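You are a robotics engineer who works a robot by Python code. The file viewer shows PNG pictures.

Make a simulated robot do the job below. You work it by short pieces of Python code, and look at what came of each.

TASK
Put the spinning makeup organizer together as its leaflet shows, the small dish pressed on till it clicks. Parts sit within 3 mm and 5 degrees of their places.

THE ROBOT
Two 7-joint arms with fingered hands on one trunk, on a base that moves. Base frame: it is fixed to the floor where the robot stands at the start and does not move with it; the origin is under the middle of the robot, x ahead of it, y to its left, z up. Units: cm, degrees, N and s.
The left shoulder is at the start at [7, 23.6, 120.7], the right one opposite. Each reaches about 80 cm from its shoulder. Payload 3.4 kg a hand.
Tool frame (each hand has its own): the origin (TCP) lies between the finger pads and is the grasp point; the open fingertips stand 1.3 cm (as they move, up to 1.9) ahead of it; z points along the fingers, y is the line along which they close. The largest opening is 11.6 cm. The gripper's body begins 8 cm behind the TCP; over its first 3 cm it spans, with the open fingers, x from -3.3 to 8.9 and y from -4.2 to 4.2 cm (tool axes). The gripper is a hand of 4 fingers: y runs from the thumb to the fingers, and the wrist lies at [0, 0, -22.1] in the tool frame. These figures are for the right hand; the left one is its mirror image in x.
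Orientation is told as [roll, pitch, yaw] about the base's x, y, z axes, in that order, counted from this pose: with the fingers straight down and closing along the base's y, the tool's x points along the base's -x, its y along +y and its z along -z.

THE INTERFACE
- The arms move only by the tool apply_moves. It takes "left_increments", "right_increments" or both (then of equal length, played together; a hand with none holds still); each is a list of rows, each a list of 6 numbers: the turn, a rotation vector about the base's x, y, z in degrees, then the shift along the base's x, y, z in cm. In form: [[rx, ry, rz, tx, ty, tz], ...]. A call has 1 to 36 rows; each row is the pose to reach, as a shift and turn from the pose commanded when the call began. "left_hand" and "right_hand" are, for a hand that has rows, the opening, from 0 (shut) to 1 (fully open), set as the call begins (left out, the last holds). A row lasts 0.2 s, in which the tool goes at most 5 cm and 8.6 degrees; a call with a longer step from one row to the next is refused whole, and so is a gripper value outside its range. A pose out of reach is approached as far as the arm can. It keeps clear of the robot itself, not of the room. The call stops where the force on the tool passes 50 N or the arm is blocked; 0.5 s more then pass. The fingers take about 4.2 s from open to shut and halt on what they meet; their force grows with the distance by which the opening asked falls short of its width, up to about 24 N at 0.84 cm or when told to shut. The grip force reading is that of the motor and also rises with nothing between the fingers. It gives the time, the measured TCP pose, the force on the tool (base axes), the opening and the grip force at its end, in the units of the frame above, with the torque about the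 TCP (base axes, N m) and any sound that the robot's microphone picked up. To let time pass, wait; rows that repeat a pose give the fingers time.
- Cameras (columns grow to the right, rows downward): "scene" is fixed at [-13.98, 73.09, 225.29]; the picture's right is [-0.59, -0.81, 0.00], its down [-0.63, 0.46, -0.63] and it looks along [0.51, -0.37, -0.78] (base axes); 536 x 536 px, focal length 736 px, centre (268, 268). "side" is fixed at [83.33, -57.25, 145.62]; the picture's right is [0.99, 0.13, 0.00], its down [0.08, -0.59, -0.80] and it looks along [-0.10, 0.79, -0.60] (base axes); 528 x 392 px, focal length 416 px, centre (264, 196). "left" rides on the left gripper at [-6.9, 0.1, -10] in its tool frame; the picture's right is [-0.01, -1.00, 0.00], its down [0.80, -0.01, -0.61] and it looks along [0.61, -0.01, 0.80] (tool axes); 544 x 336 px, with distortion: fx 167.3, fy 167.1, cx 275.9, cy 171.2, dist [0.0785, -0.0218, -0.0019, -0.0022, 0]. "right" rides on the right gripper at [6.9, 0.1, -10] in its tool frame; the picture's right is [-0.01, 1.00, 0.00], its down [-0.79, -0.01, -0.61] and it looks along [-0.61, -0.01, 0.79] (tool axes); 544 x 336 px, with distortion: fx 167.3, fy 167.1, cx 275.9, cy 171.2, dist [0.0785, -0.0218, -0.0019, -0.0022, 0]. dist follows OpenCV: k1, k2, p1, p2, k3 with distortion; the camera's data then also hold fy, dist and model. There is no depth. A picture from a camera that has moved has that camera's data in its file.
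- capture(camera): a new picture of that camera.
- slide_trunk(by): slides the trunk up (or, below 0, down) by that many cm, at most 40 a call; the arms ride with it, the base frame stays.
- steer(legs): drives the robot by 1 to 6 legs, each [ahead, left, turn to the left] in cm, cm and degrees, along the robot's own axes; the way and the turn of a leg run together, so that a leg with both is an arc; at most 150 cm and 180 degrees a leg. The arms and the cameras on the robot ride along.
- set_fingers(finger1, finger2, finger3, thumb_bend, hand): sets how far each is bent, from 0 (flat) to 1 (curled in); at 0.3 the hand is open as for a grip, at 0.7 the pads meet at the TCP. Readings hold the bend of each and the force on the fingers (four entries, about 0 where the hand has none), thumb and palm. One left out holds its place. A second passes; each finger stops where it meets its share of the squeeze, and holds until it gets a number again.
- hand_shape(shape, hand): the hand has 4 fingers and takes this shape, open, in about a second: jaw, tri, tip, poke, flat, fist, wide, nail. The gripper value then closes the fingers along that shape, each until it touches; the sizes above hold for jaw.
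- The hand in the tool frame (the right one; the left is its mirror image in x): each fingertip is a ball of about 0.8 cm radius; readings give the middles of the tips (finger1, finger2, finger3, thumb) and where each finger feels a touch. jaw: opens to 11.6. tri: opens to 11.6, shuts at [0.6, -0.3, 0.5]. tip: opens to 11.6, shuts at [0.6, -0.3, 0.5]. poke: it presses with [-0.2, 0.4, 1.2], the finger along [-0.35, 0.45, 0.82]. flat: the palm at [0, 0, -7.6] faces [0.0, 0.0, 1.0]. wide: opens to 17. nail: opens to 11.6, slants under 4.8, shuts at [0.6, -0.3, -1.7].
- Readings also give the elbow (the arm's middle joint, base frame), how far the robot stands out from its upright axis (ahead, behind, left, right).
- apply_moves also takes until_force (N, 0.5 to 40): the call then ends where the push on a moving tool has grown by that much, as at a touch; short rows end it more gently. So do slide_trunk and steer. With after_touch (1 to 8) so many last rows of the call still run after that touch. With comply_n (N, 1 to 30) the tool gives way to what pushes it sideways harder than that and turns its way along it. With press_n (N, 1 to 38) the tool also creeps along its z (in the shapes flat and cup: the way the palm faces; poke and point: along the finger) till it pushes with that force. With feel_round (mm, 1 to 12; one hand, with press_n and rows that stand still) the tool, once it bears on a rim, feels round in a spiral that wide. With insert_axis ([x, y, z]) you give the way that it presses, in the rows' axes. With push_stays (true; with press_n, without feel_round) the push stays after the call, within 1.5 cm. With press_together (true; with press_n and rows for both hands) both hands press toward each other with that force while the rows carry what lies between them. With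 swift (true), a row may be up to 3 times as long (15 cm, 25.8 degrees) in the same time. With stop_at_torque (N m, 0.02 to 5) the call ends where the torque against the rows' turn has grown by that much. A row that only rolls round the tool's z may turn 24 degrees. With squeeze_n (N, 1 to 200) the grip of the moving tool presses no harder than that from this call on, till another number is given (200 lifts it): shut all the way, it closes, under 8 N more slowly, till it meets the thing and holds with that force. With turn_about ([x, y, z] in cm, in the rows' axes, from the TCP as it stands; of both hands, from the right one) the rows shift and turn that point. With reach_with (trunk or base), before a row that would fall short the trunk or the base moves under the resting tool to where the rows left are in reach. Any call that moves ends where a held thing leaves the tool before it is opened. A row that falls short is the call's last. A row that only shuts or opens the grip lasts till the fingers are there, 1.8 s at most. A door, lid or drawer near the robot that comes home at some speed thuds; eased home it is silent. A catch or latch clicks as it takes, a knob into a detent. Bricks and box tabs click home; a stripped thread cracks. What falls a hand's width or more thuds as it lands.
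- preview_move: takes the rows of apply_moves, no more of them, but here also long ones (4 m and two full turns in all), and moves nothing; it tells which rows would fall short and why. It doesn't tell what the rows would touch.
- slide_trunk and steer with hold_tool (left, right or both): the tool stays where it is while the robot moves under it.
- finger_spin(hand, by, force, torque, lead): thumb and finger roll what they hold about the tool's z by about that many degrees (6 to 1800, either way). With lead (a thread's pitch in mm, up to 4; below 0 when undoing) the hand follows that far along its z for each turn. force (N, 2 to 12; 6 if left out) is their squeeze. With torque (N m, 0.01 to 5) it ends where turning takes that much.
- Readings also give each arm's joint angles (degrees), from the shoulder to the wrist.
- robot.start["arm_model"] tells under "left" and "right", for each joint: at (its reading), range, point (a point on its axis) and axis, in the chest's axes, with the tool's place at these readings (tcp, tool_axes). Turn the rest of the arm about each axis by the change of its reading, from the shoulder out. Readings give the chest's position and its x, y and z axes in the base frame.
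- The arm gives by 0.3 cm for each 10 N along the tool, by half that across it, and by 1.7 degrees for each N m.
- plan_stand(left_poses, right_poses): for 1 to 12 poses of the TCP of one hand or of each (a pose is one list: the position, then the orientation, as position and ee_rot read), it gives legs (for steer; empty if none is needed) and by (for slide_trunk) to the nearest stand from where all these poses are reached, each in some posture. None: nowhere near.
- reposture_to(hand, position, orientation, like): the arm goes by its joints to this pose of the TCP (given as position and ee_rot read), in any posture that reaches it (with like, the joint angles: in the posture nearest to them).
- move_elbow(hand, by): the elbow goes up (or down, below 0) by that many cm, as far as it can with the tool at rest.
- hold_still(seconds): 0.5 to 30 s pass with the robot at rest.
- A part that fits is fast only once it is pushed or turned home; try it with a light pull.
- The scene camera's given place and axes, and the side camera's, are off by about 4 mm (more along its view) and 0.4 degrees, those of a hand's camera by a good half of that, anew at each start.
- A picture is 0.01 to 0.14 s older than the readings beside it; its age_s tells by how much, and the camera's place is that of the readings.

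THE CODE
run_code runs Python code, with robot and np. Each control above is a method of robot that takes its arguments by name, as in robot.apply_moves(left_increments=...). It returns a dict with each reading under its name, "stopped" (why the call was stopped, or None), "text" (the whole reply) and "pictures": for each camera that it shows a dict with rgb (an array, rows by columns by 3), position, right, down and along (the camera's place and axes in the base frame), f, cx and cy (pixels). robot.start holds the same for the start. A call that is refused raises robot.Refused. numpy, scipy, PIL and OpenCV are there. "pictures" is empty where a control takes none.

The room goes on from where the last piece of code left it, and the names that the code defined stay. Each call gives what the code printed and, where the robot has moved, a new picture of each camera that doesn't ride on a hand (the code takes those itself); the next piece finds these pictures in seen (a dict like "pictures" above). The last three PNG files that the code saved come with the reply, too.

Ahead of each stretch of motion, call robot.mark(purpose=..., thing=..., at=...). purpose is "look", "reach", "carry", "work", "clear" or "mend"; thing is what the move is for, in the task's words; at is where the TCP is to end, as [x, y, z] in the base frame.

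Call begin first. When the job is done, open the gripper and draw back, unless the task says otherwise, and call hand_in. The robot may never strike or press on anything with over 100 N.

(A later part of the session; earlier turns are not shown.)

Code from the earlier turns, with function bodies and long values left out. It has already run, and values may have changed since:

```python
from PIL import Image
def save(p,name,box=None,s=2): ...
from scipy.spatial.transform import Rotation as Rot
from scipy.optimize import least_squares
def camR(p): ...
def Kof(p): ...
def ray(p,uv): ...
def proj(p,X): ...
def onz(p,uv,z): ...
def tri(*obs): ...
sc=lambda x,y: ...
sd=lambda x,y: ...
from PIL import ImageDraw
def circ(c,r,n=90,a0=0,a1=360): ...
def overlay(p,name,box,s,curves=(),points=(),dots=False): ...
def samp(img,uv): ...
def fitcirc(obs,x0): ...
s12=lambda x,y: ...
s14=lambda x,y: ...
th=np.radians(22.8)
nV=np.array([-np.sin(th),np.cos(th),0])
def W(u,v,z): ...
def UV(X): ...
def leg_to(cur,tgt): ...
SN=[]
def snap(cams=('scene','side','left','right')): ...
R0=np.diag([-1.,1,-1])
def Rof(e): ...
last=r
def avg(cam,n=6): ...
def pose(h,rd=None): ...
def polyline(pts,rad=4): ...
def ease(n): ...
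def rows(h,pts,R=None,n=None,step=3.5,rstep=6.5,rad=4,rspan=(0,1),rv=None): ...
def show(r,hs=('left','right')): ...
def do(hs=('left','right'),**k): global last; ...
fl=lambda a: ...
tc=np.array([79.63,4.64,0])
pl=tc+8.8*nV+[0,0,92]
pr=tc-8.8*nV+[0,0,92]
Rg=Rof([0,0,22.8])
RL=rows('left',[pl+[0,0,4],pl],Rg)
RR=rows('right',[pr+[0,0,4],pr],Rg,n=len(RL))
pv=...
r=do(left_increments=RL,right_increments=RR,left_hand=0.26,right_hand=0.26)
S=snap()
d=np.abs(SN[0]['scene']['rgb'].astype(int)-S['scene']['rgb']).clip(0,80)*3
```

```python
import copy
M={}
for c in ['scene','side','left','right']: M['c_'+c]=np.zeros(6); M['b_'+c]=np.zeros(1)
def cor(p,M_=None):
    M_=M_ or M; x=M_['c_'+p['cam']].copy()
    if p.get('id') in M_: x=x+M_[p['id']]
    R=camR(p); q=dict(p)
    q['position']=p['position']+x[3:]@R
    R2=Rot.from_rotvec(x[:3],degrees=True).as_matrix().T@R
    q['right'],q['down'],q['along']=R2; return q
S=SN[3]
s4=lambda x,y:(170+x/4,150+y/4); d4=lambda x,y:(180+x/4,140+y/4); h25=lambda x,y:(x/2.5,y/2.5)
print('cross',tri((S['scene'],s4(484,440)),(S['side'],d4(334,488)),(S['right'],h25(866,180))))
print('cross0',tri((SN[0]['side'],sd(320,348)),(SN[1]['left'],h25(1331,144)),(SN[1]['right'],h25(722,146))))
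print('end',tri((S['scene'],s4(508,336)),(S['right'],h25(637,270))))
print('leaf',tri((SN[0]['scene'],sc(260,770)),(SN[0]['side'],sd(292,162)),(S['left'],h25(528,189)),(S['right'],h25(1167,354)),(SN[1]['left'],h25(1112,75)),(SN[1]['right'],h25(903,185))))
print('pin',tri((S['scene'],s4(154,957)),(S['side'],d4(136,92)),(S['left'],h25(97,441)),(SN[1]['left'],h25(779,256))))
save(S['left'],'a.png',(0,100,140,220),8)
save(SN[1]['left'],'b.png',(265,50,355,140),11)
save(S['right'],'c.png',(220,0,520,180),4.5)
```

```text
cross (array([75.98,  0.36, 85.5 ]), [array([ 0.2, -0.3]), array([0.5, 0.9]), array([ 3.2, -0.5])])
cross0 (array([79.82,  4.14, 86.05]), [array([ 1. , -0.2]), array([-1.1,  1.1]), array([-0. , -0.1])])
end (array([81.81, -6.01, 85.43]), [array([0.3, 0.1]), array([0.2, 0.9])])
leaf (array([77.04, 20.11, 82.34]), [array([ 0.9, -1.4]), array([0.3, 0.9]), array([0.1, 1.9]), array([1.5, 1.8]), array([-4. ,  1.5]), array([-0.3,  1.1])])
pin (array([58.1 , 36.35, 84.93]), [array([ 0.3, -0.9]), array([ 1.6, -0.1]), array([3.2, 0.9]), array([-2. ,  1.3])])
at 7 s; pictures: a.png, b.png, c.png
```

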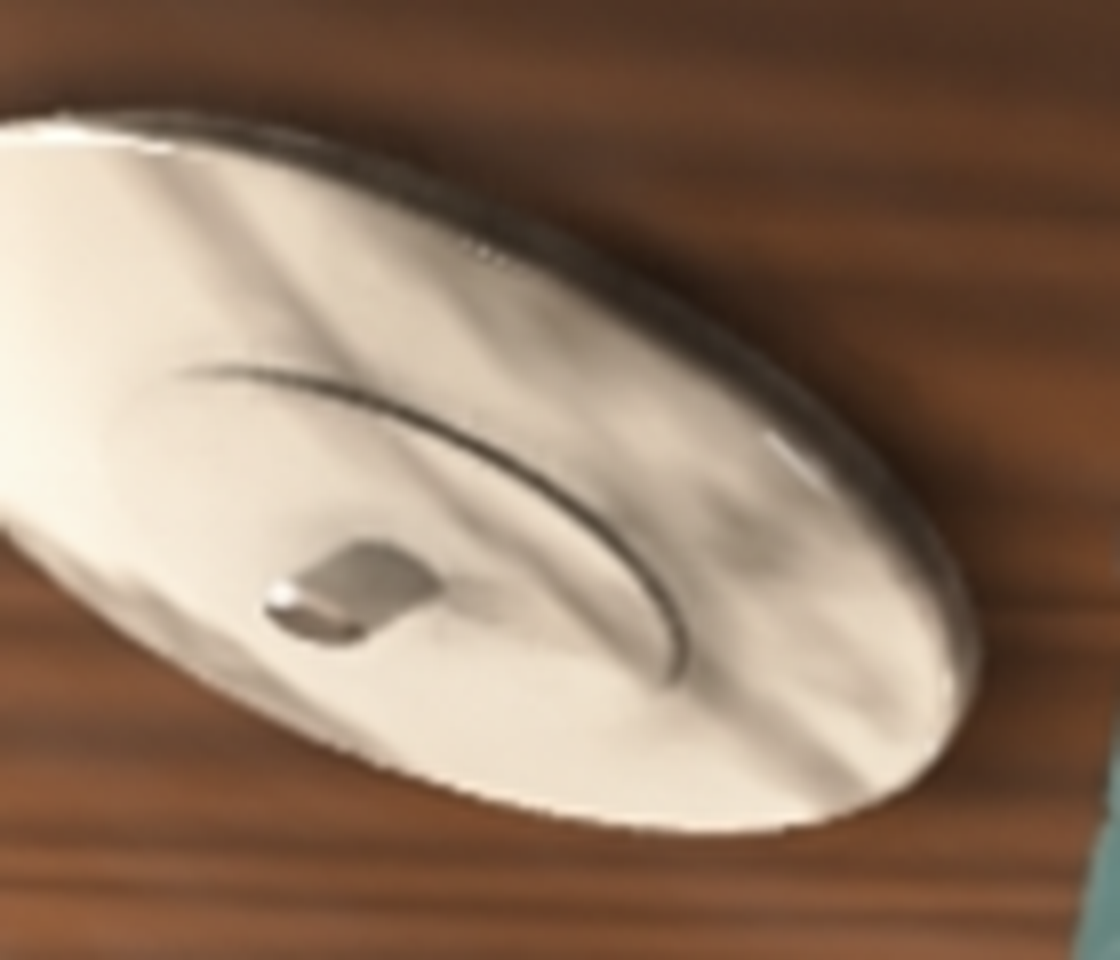

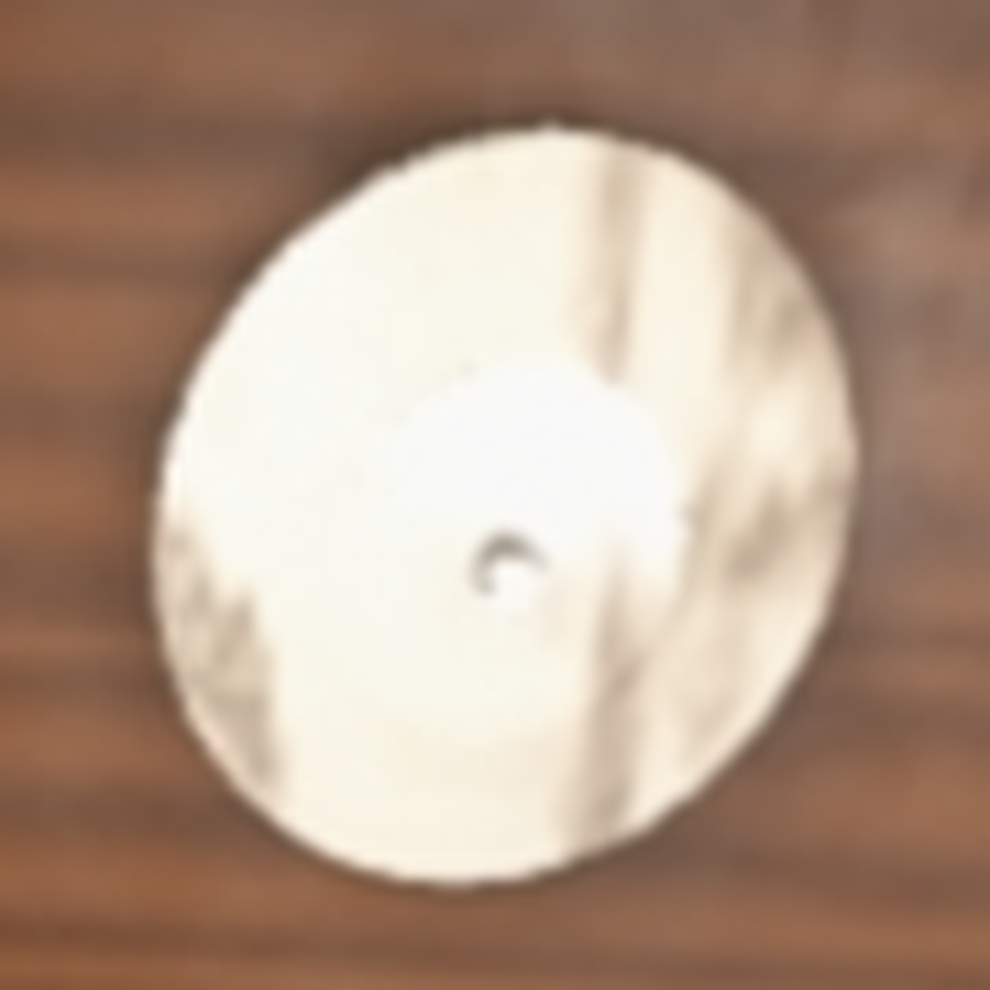

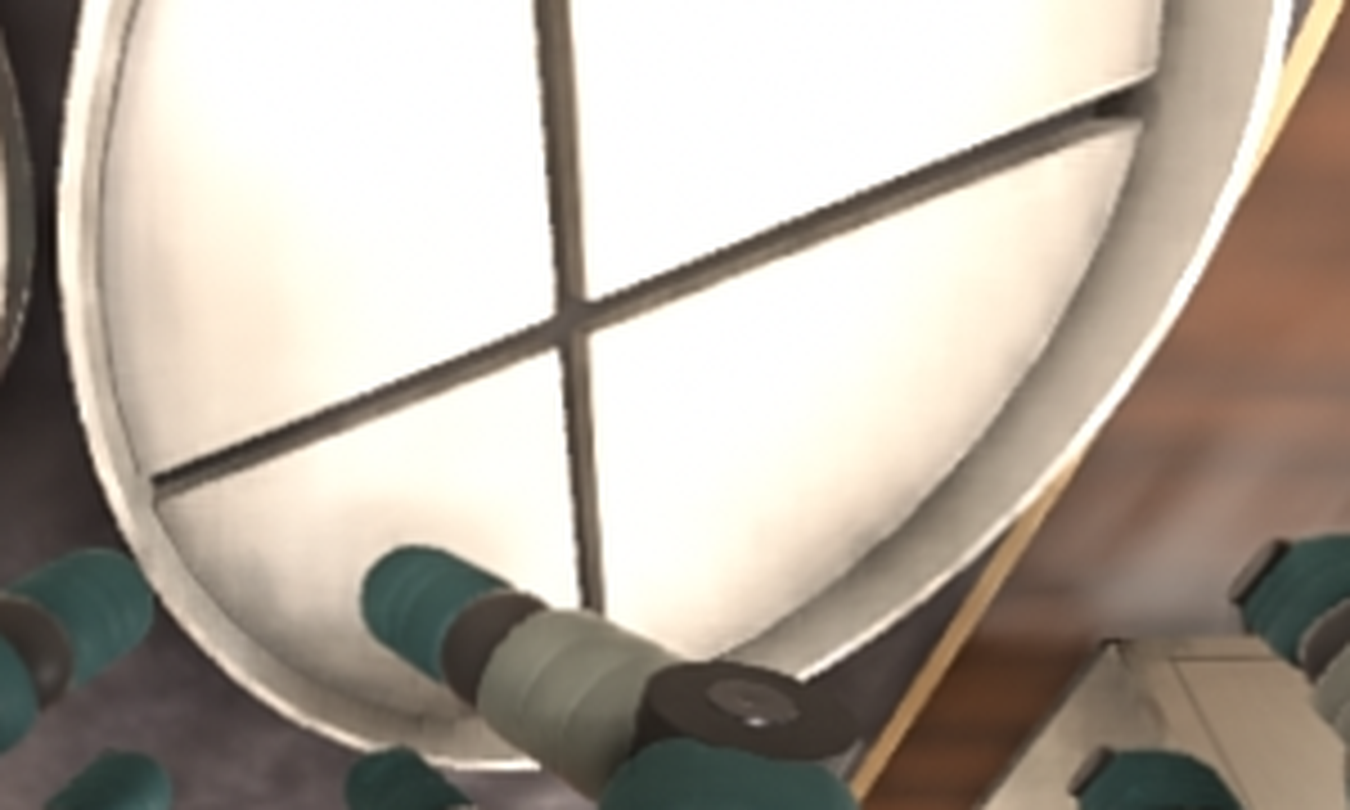

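```python
for i,s in enumerate(SN):
    for c in s: s[c]['id']=f'p{i}{c}'
PRI={}
for c in ['scene','side']: PRI['c_'+c]=(np.zeros(6),np.array([.3,.3,.3,.35,.35,.7])); PRI['b_'+c]=(np.zeros(1),np.array([.15]))
for c in ['left','right']: PRI['c_'+c]=(np.zeros(6),np.array([.25,.25,.25,.2,.2,.3])); PRI['b_'+c]=(np.zeros(1),np.array([.15]))
def addpic(p):
    if p['cam'] in('left','right') and p['id'] not in M:
        M[p['id']]=np.zeros(6); PRI[p['id']]=(np.zeros(6),np.array([.08,.08,.08,.04,.04,.04]))
for s in SN:
    for c in s: addpic(s[c])
M['leaf']=np.array([77.04,20.11,82.34]); M['leaf2']=np.array([60.8,59.1,82.2])
M['base']=np.array([58.0,36.35,83.1,7.0,85.1])
M['tray0']=np.array([79.8,4.3,42.]); M['tray1']=np.array([75.98,0.36,42.])
M['trayg']=np.array([85.5,87.2,9.1])
M['dish']=np.array([79.8,-15.2,85.7,5.85])
M['mat']=np.array([56.5,100.5,-52.9,-15.6,82.2,0.])
PT=[]  # (pic, fn, uv, sigma)
S=SN[3]
f=lambda M:M['leaf']
for p,uv in [(SN[0]['scene'],sc(260,770)),(SN[0]['side'],sd(292,162)),(S['left'],h25(528,189)),(S['right'],h25(1167,354)),(SN[1]['left'],h25(1112,75)),(SN[1]['right'],h25(903,185))]: PT.append((p,f,uv,.7))
f=lambda M:M['base'][[0,1,4]]
for p,uv in [(S['scene'],s4(154,957)),(S['side'],d4(136,92)),(S['left'],(316/8,100+616/8)),(SN[1]['left'],(265+518/11,50+583/11))]: PT.append((p,f,uv,.7))
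f=lambda M:np.r_[M['tray1'][:2],M['trayg'][0]]
for p,uv in [(S['scene'],s4(484,440)),(S['side'],d4(334,488)),(S['right'],h25(866,180))]: PT.append((p,f,uv,.5))
f=lambda M:np.r_[M['tray0'][:2],M['trayg'][0]]
for p,uv in [(SN[0]['side'],sd(320,348)),(SN[1]['left'],h25(1331,144)),(SN[1]['right'],h25(722,146))]: PT.append((p,f,uv,.5))
for h,uvs,sg in [('right',[(779,331),(764,439),(622,441),(606,334)],1),('left',[(608,339),(620,447),(764,449),(779,341)],-1)]:
    p0,R=pose(h)
    for t,uv in zip([(1.9*sg,2.33,.5),(-1.9*sg,2.33,.5),(-1.9*sg,-2.33,.5),(1.9*sg,-2.33,.5)],uvs):
        X=p0+R@np.array(t); PT.append((S[h],(lambda M,X=X:X),h25(*uv),1.0)); print(h,proj(S[h],X)-h25(*uv))
CV=[]  # dict(pic,fn,kind,ts)
def gray(p):
    if 'g' not in p: p['g']=p['rgb'].astype(float).mean(2)
    return p['g']
def extract(c,w):
    p=c['pic']; q=cor(p); ts=c['ts']; X=c['fn'](M,ts)
    u=proj(q,X); u2=proj(q,c['fn'](M,ts+1e-3)); t=u2-u; t/=np.linalg.norm(t,axis=1)[:,None]; n=np.c_[t[:,1],-t[:,0]]
    if c.get('inside') is not None:
        ci=proj(q,c['inside'](M)); n*=np.sign(((u-ci)*n).sum(1))[:,None]
    g=c['img'](p) if c.get('img') else gray(p); H,Wd=g.shape
    ok=(u[:,0]>3)&(u[:,0]<Wd-3)&(u[:,1]>3)&(u[:,1]<H-3)&(((X-q['position'])@q['along'])/np.linalg.norm(X-q['position'],axis=1)>.45)
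    s=np.arange(-w,w+.01,.05); pr=lambda o:samp(g,u[:,None]+(s[None,:]+o)[...,None]*n[:,None])
    if c['kind']=='edge': sc_=pr(-.6)-pr(.6)
    else:
        d=c['fn'](M,ts+1e-3)-X; sd_=np.cross(d,[0,0,1]); sd_/=np.linalg.norm(sd_,axis=1)[:,None]
        hw=np.maximum(np.abs(((proj(q,X+sd_*c['hw'])-u)*n).sum(1)),.8)[:,None]
        sg=1 if c['kind']=='bright' else -1
        a=sg*(pr(hw-.7)-pr(hw+.7)); b=sg*(pr(-hw+.7)-pr(-hw-.7)); sc_=np.sqrt(np.maximum(a,0)*np.maximum(b,0))
    k=sc_.argmax(1); v=sc_.max(1); ok&=(k>0)&(k<len(s)-1)&(v>c.get('thr',20))
    c['t']=ts[ok]; c['uv']=(u+s[k][:,None]*n)[ok]; c['n']=n[ok]
def cres(c,M_):
    if len(c['t'])==0: return np.zeros(0)
    r=((proj(cor(c['pic'],M_),c['fn'](M_,c['t']))-c['uv'])*c['n']).sum(1)
    if c['kind']=='edge': r=r+M_['b_'+c['pic']['cam']][0]
    return r
def solve(keys=None,PT_=None,CV_=None,fs=1.):
    keys=keys or list(M); PT_=PT if PT_ is None else PT_; CV_=CV if CV_ is None else CV_
    x0=np.concatenate([M[k] for k in keys]); idx=np.cumsum([0]+[len(M[k]) for k in keys])
    def un(x):
        m=dict(M); m.update({k:x[idx[i]:idx[i+1]] for i,k in enumerate(keys)}); return m
    rob=lambda r:r/np.sqrt(np.sqrt(1+(r/fs/1.5)**2))**1.5
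    def f(x):
        m=un(x); o=[rob((proj(cor(p,m),fn(m))-uv)/sg) for p,fn,uv,sg in PT_]
        o+=[rob(cres(c,m)/.3)*min(1,np.sqrt(6/max(1,len(c['t'])))) for c in CV_]
        o+=[(m[k]-PRI[k][0])/PRI[k][1] for k in keys if k in PRI]+[(x-x0)*.02]
        return np.concatenate(o)
    s=least_squares(f,x0,max_nfev=12); M.update(un(s.x))
    sd_=np.sqrt(np.diag(np.linalg.inv(s.jac.T@s.jac)))
    return {k:sd_[idx[i]:idx[i+1]] for i,k in enumerate(keys)}
sdv=solve()
for k in M:
    if k[0]!='p': print(k,M[k],sdv[k])
def matline(i):
    def f(M,t):
        u0,u1,v0,v1,z,a=M['mat']; C=np.array([[u0,v0],[u0,v1],[u1,v1],[u1,v0],[u0,v0]])
        q=C[i]+(C[i+1]-C[i])*t[:,None]; a=th+np.radians(a)
        return np.c_[q@np.array([[np.cos(a),np.sin(a)],[-np.sin(a),np.cos(a)]]),np.full(len(t),z)]
    return f
def cfun(get):
    def f(M,t):
        x,y,z,r=get(M); return np.c_[x+r*np.cos(t),y+r*np.sin(t),np.full(len(t),z)]
    return f
def gfun(key,k,zf=lambda M:M['trayg'][0]):
    def f(M,t):
        x,y,a=M[key][:3]; a=np.radians(a+90*k); return np.c_[x+t*np.cos(a),y+t*np.sin(a),np.full(len(t),zf(M))]
    return f
def farside(p,c,r,half=None,n=50):
    d=np.array(c[:2])-p['position'][:2]; D=np.linalg.norm(d); a=np.arctan2(d[1],d[0])
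    h=np.pi if D<r else np.pi/2+np.arcsin(r/D)-.1
    if half: h=half
    return np.linspace(a-h,a+h,n)
CV.clear()
for si,tk in [(0,'tray0'),(1,'tray0'),(3,'tray1')]:
    for cam,p in SN[si].items():
        if not(si==0 and cam=='left'):
            if cam in('left','right') or si==1:
                for i in range(4): CV.append(dict(pic=p,fn=matline(i),kind='bright',hw=.3,ts=np.linspace(.03,.97,60),name='mat%d'%i))
            for k in range(2): CV.append(dict(pic=p,fn=gfun(tk,k),kind='dark',hw=.24,ts=np.r_[np.linspace(-7,-1,15),np.linspace(1,7,15)],name='gr',thr=30))
            g=lambda M,tk=tk:np.r_[M[tk][:2],M['trayg'][1:]]
            CV.append(dict(pic=p,fn=cfun(g),kind='edge',inside=lambda M,g=g:g(M)[:3],ts=farside(p,M[tk],9.1),name='rim',thr=45))
            if cam!='left':
                g=lambda M:M['dish']
                CV.append(dict(pic=p,fn=cfun(g),kind='edge',inside=lambda M,g=g:g(M)[:3],ts=farside(p,M['dish'],5.8),name='dish',thr=45))
        if not(si==1 and cam in('scene','side')):
            g=lambda M:M['base'][:4]
            CV.append(dict(pic=p,fn=cfun(g),kind='edge',inside=lambda M,g=g:g(M)[:3],ts=farside(p,M['base'],7),name='base',thr=30))
def vis(p,CV_=None,s=2,box=None):
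    box=box or (0,0,p['rgb'].shape[1],p['rgb'].shape[0])
    im=overlay(cor(p),None,box,s); d=ImageDraw.Draw(im)
    for c in (CV if CV_ is None else CV_):
        if c['pic'] is p and len(c['t']):
            for u,r in zip((c['uv']-box[:2])*s,cres(c,M)): d.ellipse([u[0]-1.5,u[1]-1.5,u[0]+1.5,u[1]+1.5],fill='lime' if abs(r)<.5 else 'red')
    return im
def stack(ims,name,ncol=1):
    w=max(i.width for i in ims); h=max(i.height for i in ims); o=Image.new('RGB',(w*ncol,h*((len(ims)+ncol-1)//ncol)))
    for k,i in enumerate(ims): o.paste(i,(w*(k%ncol),h*(k//ncol)))
    o.save(name)
import time; t0=time.time()
for w in [4,2]:
    for c in CV: extract(c,w)
    sdv=solve(); print(time.time()-t0)
for k in M: print(k,M[k],sdv[k])
stack([vis(SN[1]['left']),vis(SN[3]['left'])],'a.png'); stack([vis(SN[1]['right']),vis(SN[3]['right'])],'b.png'); stack([vis(SN[1]['side']),vis(SN[0]['right'])],'c.png')
```

```text
right [-2.3   4.33]
right [-1.64  3.97]
right [-1.81  3.53]
right [-1.9   3.57]
left [-1.1  -0.35]
left [-0.35 -0.29]
left [-0.77 -0.71]
left [-0.31 -0.57]
c_scene [ 0.16  0.02  0.01  0.01 -0.08  0.13] [0.11 0.11 0.24 0.32 0.33 0.62]
b_scene [-0.] [0.15]
c_side [ 0.    0.19  0.09  0.13  0.1  -0.19] [0.17 0.17 0.27 0.27 0.28 0.58]
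b_side [-0.] [0.15]
c_left [-0.05  0.04 -0.14 -0.05 -0.06  0.14] [0.21 0.17 0.15 0.07 0.07 0.12]
b_left [-0.] [0.15]
c_right [-0.13  0.    0.21 -0.13  0.25 -0.15] [0.19 0.19 0.19 0.07 0.07 0.12]
b_right [0.] [0.15]
leaf [77.24 20.07 82.5 ] [0.08 0.1  0.15]
leaf2 [60.8 59.1 82.2] [50. 50. 50.]
base [58.36 36.17 83.1   7.   85.13] [ 0.13  0.14 50.   50.    0.15]
tray0 [80.04  4.2  42.  ] [ 0.09  0.12 50.  ]
tray1 [76.31  0.13 42.  ] [ 0.07  0.08 50.  ]
trayg [85.8 87.2  9.1] [ 0.18 50.   50.  ]
dish [ 79.8  -15.2   85.7    5.85] [50. 50. 50. 50.]
mat [ 56.5 100.5 -52.9 -15.6  82.2   0. ] [50. 50. 50. 50. 50. 50.]
9.649267196655273
17.537285804748535
c_scene [ 0.13  0.03 -0.07 -0.03 -0.13  0.28] [0.08 0.08 0.09 0.26 0.26 0.25]
b_scene [0.08] [0.08]
c_side [0.07 0.19 0.05 0.17 0.18 0.34] [0.08 0.09 0.08 0.13 0.13 0.13]
b_side [0.17] [0.09]
c_left [-0.04  0.15 -0.12 -0.1  -0.04  0.2 ] [0.1  0.08 0.08 0.05 0.06 0.07]
b_left [0.08] [0.1]
c_right [ 0.08  0.02  0.17 -0.13  0.25 -0.03] [0.07 0.07 0.08 0.05 0.05 0.07]
b_right [0.19] [0.09]
p0left [-0.04  0.04  0.03  0.02  0.01  0.01] [0.07 0.07 0.07 0.04 0.04 0.04]
p0right [ 0.1   0.08 -0.01  0.03 -0.05  0.  ] [0.06 0.06 0.06 0.04 0.04 0.04]
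p1left [ 0.02 -0.06 -0.06 -0.01 -0.01  0.02] [0.06 0.06 0.06 0.04 0.04 0.04]
p1right [-0.06 -0.03  0.04  0.01  0.01  0.01] [0.06 0.06 0.06 0.03 0.03 0.03]
p2left [-0. -0.  0.  0. -0. -0.] [0.08 0.08 0.08 0.04 0.04 0.04]
p2right [-0. -0. -0. -0. -0. -0.] [0.08 0.08 0.08 0.04 0.04 0.04]
p3left [ 0.02  0.03  0.02 -0.02 -0.   -0.03] [0.07 0.06 0.06 0.04 0.04 0.04]
p3right [-0.04 -0.05 -0.01 -0.04  0.05 -0.01] [0.06 0.06 0.06 0.03 0.03 0.03]
leaf [77.2  20.08 82.53] [0.06 0.07 0.12]
leaf2 [60.8 59.1 82.2] [50. 50. 50.]
base [58.3  36.18 83.24  6.86 85.05] [0.06 0.05 0.07 0.03 0.09]
tray0 [80.02  4.21 42.55] [0.04 0.04 0.13]
tray1 [76.36  0.12 41.78] [0.03 0.03 0.12]
trayg [85.8  87.51  8.98] [0.06 0.06 0.02]
dish [ 80.02 -15.34  86.1    5.79] [0.05 0.05 0.06 0.02]
mat [ 56.86 100.9  -53.08 -15.94  82.75  -0.13] [0.06 0.07 0.13 0.11 0.06 0.08]
at 7 s; pictures: a.png, b.png, c.png
```

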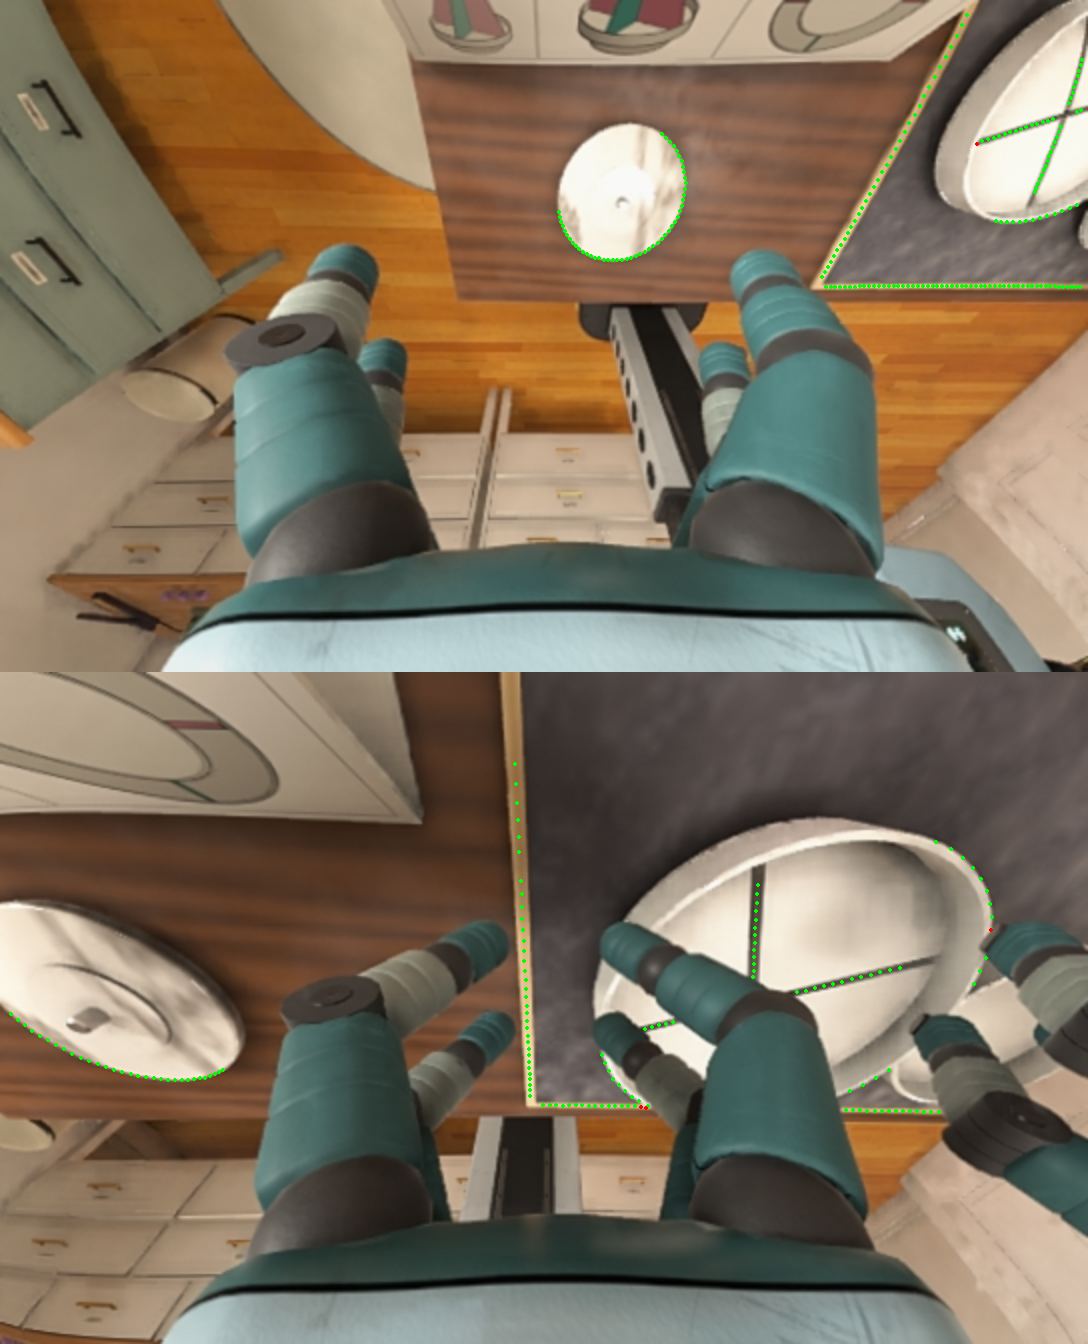

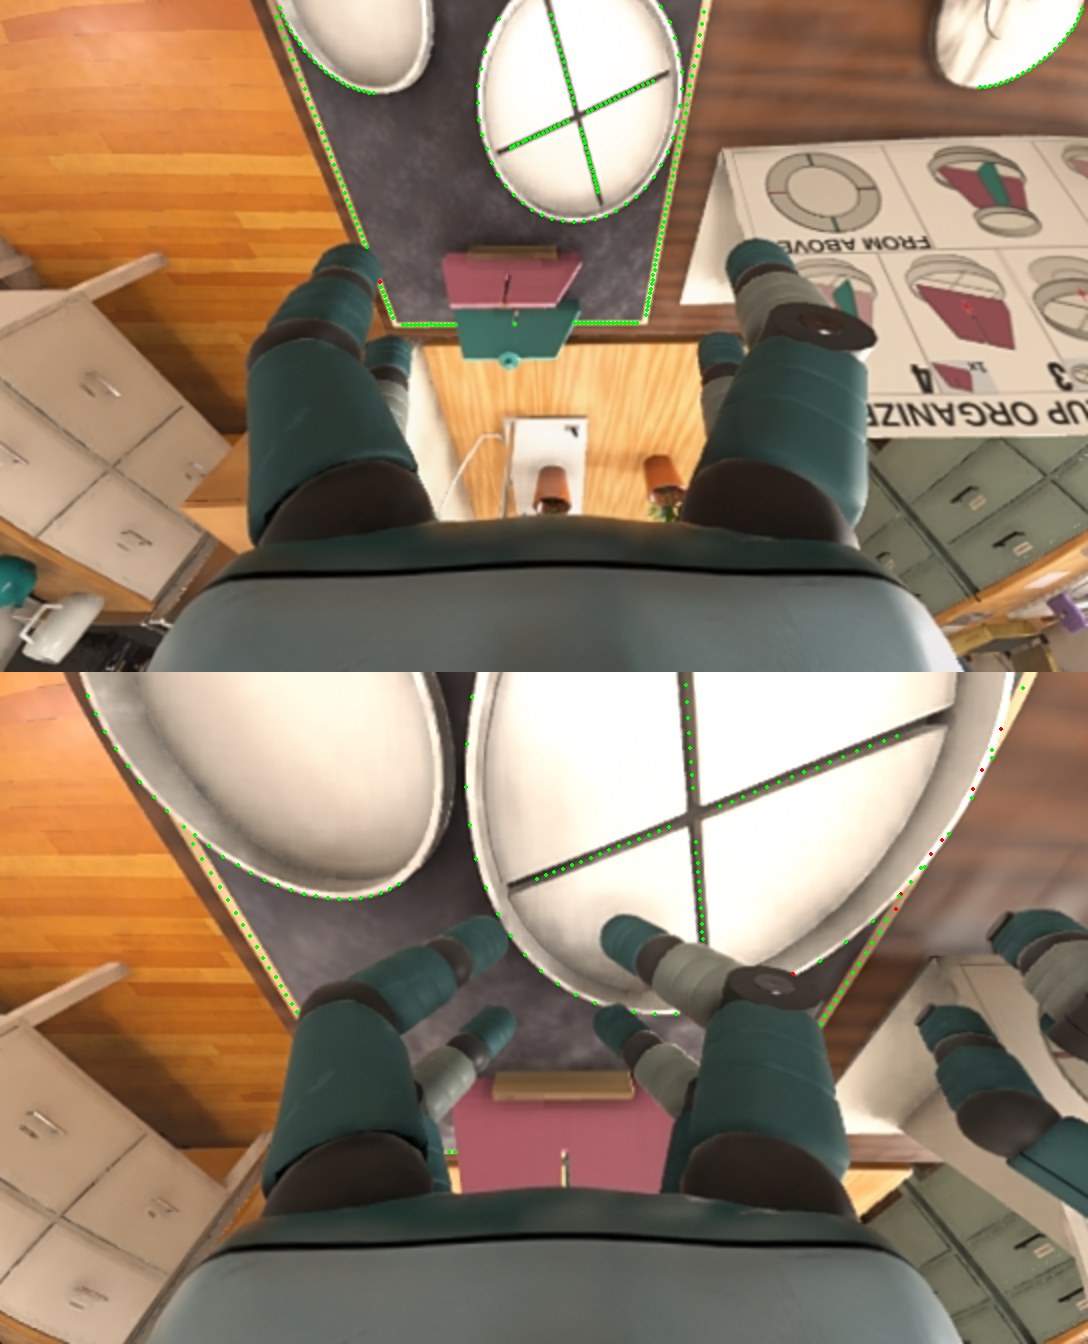

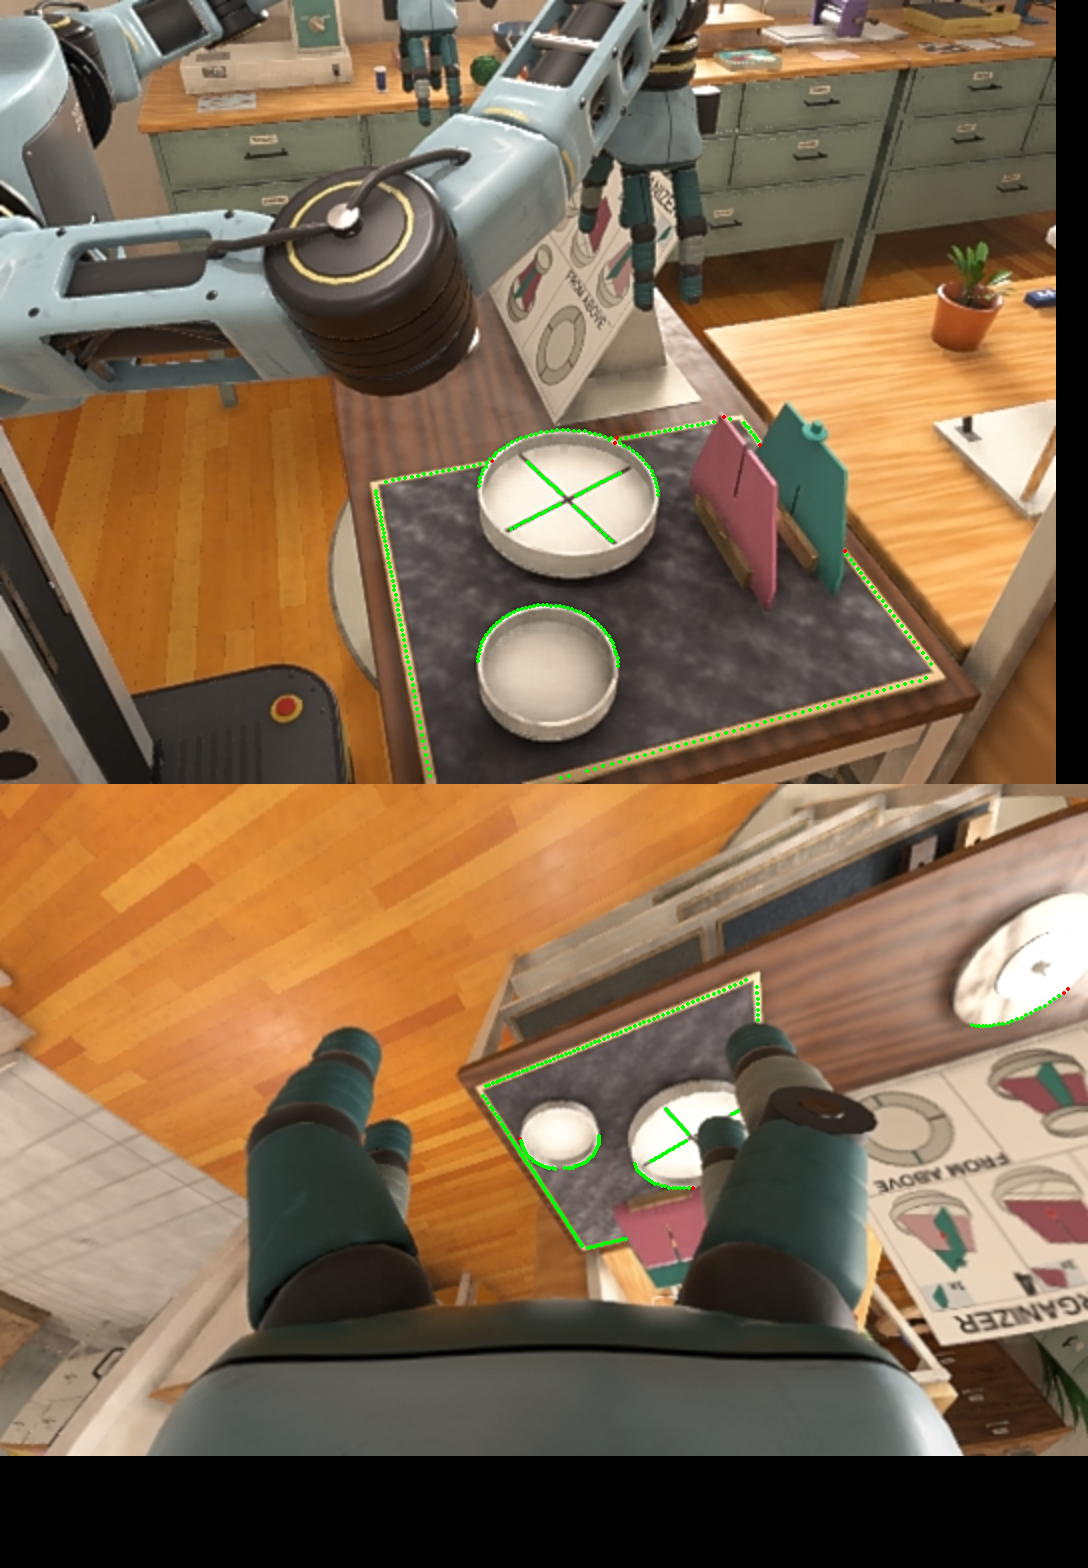

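```python
def snap(cams=('scene','side','left','right')):
    d={c:avg(c) for c in cams}; SN.append(d); i=len(SN)-1; print('snap',i)
    for c in d: d[c]['id']=f'p{i}{c}'; addpic(d[c])
    return d
def dirv(a): a=np.radians(a); return np.array([np.cos(a),np.sin(a),0])
Z=np.array([0,0,1.])
tc=np.r_[M['tray1'][:2],0]; yaw=47.8
pl=tc+8.65*dirv(yaw+90)+87.35*Z; pr=tc-8.65*dirv(yaw+90)+87.35*Z
Rg=Rof([0,0,yaw])
RL=rows('left',[pl+3.5*Z,pl],Rg,n=11,rad=1.5,rspan=(0,.7)); RR=rows('right',[pr+3.5*Z,pr],Rg,n=11,rad=1.5,rspan=(0,.55))
print(np.array(RL),np.array(RR))
print(robot.preview_move(left_increments=RL,right_increments=RR)['text'])
robot.mark(purpose='reach',thing='large tray',at=fl(pr))
r=do(left_increments=RL,right_increments=RR)
print(pl,pr)
S=snap()
stack([overlay(cor(S[h]),None,(0,0,544,336),2,[circ(np.r_[M['tray1'][:2],87.5],9.0)],dots=True) for h in('left','right')],'a.png')
```

```text
[[ 0.    0.    1.53 -0.35 -0.37 -0.07]
 [ 0.    0.    4.6  -1.06 -1.12 -0.21]
 [ 0.    0.    8.43 -1.94 -2.06 -0.39]
 [ 0.    0.   12.26 -2.81 -3.   -0.57]
 [ 0.    0.   16.09 -3.69 -3.93 -0.75]
 [ 0.    0.   19.91 -4.57 -4.87 -0.93]
 [ 0.    0.   23.74 -5.45 -5.8  -1.13]
 [ 0.    0.   25.2  -6.11 -6.5  -1.93]
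 [ 0.    0.   25.2  -6.22 -6.62 -3.2 ]
 [ 0.    0.   25.2  -6.22 -6.62 -4.24]
 [ 0.    0.   25.2  -6.22 -6.62 -4.76]] [[ 0.    0.    1.93 -0.   -0.22 -0.11]
 [ 0.    0.    5.78 -0.01 -0.65 -0.32]
 [ 0.    0.   10.6  -0.02 -1.19 -0.6 ]
 [ 0.    0.   15.41 -0.03 -1.66 -0.97]
 [ 0.    0.   20.23 -0.04 -1.99 -1.47]
 [ 0.    0.   24.9  -0.04 -2.16 -2.05]
 [ 0.    0.   24.9  -0.04 -2.2  -2.65]
 [ 0.    0.   24.9  -0.04 -2.2  -3.26]
 [ 0.    0.   24.9  -0.04 -2.2  -3.86]
 [ 0.    0.   24.9  -0.04 -2.2  -4.35]
 [ 0.    0.   24.9  -0.04 -2.2  -4.59]]
every row is in reach
left fingertips at the last pose, as now bent (base frame): [[69.4, 8.9, 86.9], [66.9, 6.1, 86.9], [70.3, 3.0, 86.8], [72.8, 5.8, 86.9]]
right fingertips at the last pose, as now bent (base frame): [[79.6, -5.7, 87.0], [82.1, -2.8, 87.0], [85.7, -6.1, 87.0], [83.1, -8.8, 87.0]]
t 10.1 stopped: None {"left joints allow a turn about the tool's z of": [180.0, -160.0], "right joints allow a turn about the tool's z of": [60.0, -280.0], 'trunk travel left (down, up)': [-71.4, 22.6], 'robot x, y, heading': [27.81, -2.4, 22.7]}
left uvz [ 66.78 -21.52  87.55] {'position': [69.9, 6.04, 87.55], 'ee_rot': [0.3, -0.3, 47.9], 'force': [-0.2, 0.8, 0.0], 'torque': [0.0, 0.01, 0.01], 'width': 2.94, 'finger_force': 0.1, 'shape': 'jaw', 'bend': [0.6, 0.6, 0.6, 0.6], 'finger forces': [0.0, 0.0, 0.0, 0.0, 0.0, 0.1], 'fingertips': [[-1.95, 2.34, 0.48], [1.86, 2.27, 0.45], [1.89, -2.3, 0.5], [-1.94, -2.29, 0.51]], 'joint angles': [76.1, 0.1, -94.1, 78.2, -103.2, 83.5, 14.9], 'elbow': [50.9, 29.61, 114.15]}
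right uvz [ 74.04 -37.51  87.57] {'position': [82.79, -5.89, 87.57], 'ee_rot': [0.1, 0.1, 47.9], 'force': [-0.2, 0.8, 0.3], 'torque': [0.0, -0.04, -0.01], 'width': 2.94, 'finger_force': 0.2, 'shape': 'jaw', 'bend': [0.59, 0.59, 0.59, 0.6], 'finger forces': [0.1, 0.0, 0.1, 0.0, 0.0, 0.1], 'fingertips': [[1.86, 2.36, 0.51], [-1.95, 2.44, 0.58], [-1.95, -2.42, 0.53], [1.98, -2.31, 0.52]], 'joint angles': [74.4, 50.5, -88.6, 94.2, -100.8, 80.1, 109.1], 'elbow': [68.06, -32.17, 115.88]}
[69.95  5.93 87.35] [82.77 -5.69 87.35]
snap 4
at 10 s; pictures: scene, side, a.png
```

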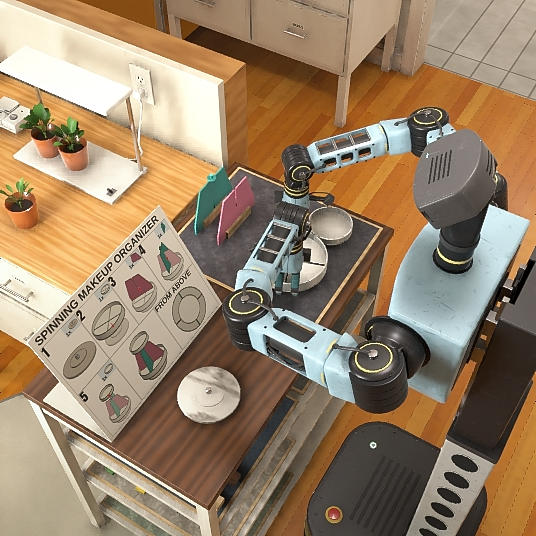

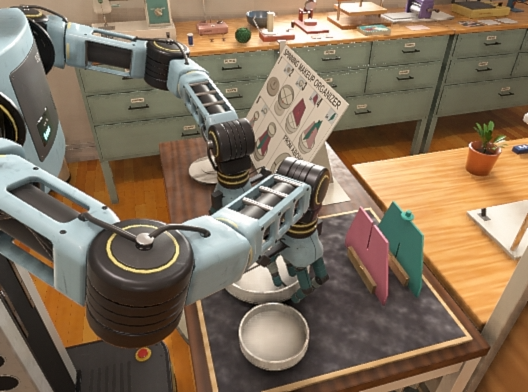

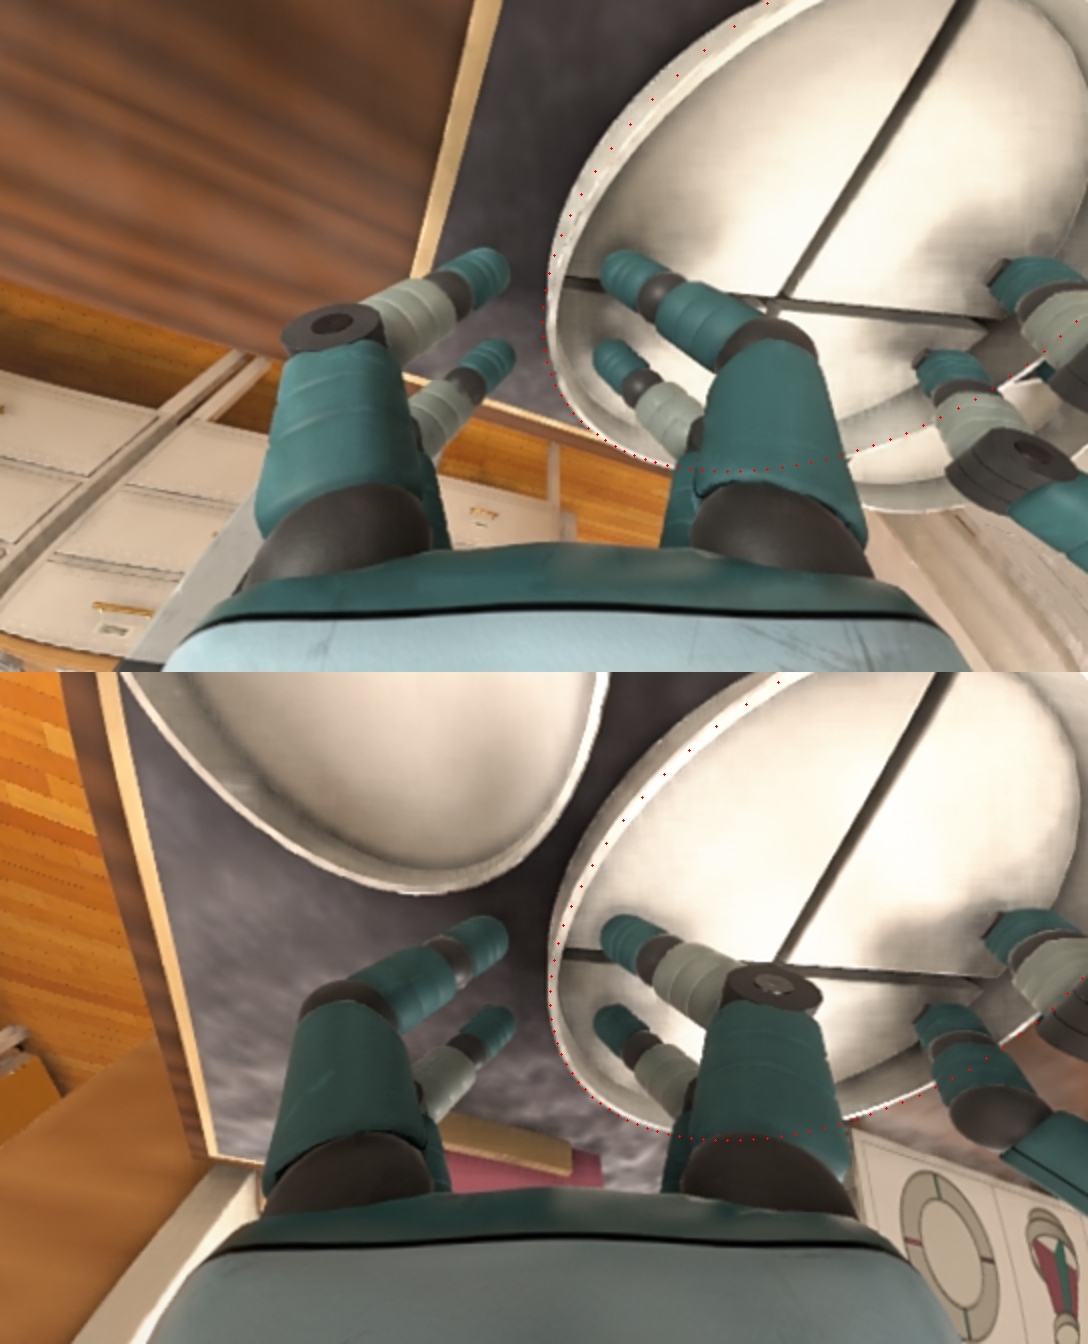

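```python
def addstd(p,tk=None,mat=True,dish=False,base=False,gk='trayg'):
    new=[]
    if mat:
        for i in range(4): new.append(dict(pic=p,fn=matline(i),kind='bright',hw=.3,ts=np.linspace(.03,.97,60),name='mat%d'%i))
    if tk:
        for k in range(2): new.append(dict(pic=p,fn=gfun(tk,k),kind='dark',hw=.24,ts=np.r_[np.linspace(-7,-1,15),np.linspace(1,7,15)],name='gr',thr=30))
        g=lambda M,tk=tk:np.r_[M[tk][:2],M['trayg'][1:]]
        new.append(dict(pic=p,fn=cfun(g),kind='edge',inside=lambda M,g=g:g(M)[:3],ts=farside(p,M[tk],9.1),name='rim',thr=45))
    if dish:
        g=lambda M:M['dish']
        new.append(dict(pic=p,fn=cfun(g),kind='edge',inside=lambda M,g=g:g(M)[:3],ts=farside(p,M['dish'],5.8),name='dish',thr=45))
    if base:
        g=lambda M:M['base'][:4]
        new.append(dict(pic=p,fn=cfun(g),kind='edge',inside=lambda M,g=g:g(M)[:3],ts=farside(p,M['base'],7),name='base',thr=30))
    for c in new: extract(c,3)
    CV.extend(new); return new
robot.mark(purpose='reach',thing='large tray',at=fl(pr))
RL=[[0,0,0,0.03,-0.05,-.15]]+[[0,0,0,0.05,-0.1,-.28]]*7; RR=[[0,0,0,0,0.05,-.15]]+[[0,0,0,0,0.1,-.3]]*7
r=do(left_increments=RL,right_increments=RR,left_hand=0,right_hand=0,squeeze_n=15)
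S=snap()
stack([overlay(cor(S[h]),None,(0,0,544,336),2,[circ(np.r_[M['tray1'][:2],87.5],9.0)],dots=True) for h in('left','right')],'a.png')
```

```text
t 12.0 stopped: None {"left joints allow a turn about the tool's z of": [180.0, -160.0], "right joints allow a turn about the tool's z of": [60.0, -280.0], 'trunk travel left (down, up)': [-71.4, 22.6], 'robot x, y, heading': [27.8, -2.4, 22.7]}
left uvz [ 66.78 -21.61  87.14] {'position': [69.94, 5.96, 87.14], 'ee_rot': [0.3, -0.1, 47.9], 'force': [1.7, -1.6, -0.5], 'mean force': [0.8, -1.03, 1.02], 'torque': [0.01, -0.02, -0.03], 'width': 0.03, 'finger_force': 15.0, 'shape': 'jaw', 'bend': [0.71, 0.71, 0.71, 0.71], 'finger forces': [13.2, 13.0, 14.0, 0.0, 14.9, 0.1], 'fingertips': [[-1.9, 0.62, 0.41], [1.92, 0.58, 0.42], [1.92, -0.65, 0.47], [-1.81, -0.72, 0.44]], 'touch': [[-1.63, 0.08, 0.4], [1.66, 0.14, 0.4], [2.01, -0.18, 0.35], [-2.01, -0.21, 0.39]], 'joint angles': [75.7, -0.1, -94.4, 78.0, -103.5, 83.1, 14.9], 'elbow': [50.63, 29.55, 113.83]}
right uvz [ 74.01 -37.39  87.19] {'position': [82.72, -5.79, 87.19], 'ee_rot': [0.2, 0.1, 47.8], 'force': [-1.1, 1.4, 0.6], 'mean force': [-0.69, 0.98, 0.46], 'torque': [0.0, 0.03, -0.04], 'width': 0.0, 'finger_force': 15.0, 'shape': 'jaw', 'bend': [0.7, 0.71, 0.7, 0.72], 'finger forces': [15.9, 14.3, 13.9, 0.1, 11.9, 0.1], 'fingertips': [[1.85, 0.71, 0.5], [-1.92, 0.58, 0.37], [-1.9, -0.71, 0.51], [1.94, -0.59, 0.29]], 'touch': [[2.0, 0.26, 0.58], [-2.01, 0.08, 0.45], [-1.71, -0.16, 0.48], [1.76, -0.06, 0.25]], 'joint angles': [74.1, 50.3, -88.7, 94.0, -100.9, 79.7, 109.2], 'elbow': [68.05, -32.13, 115.51]}
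snap 5
at 12 s; pictures: scene, side, a.png
```

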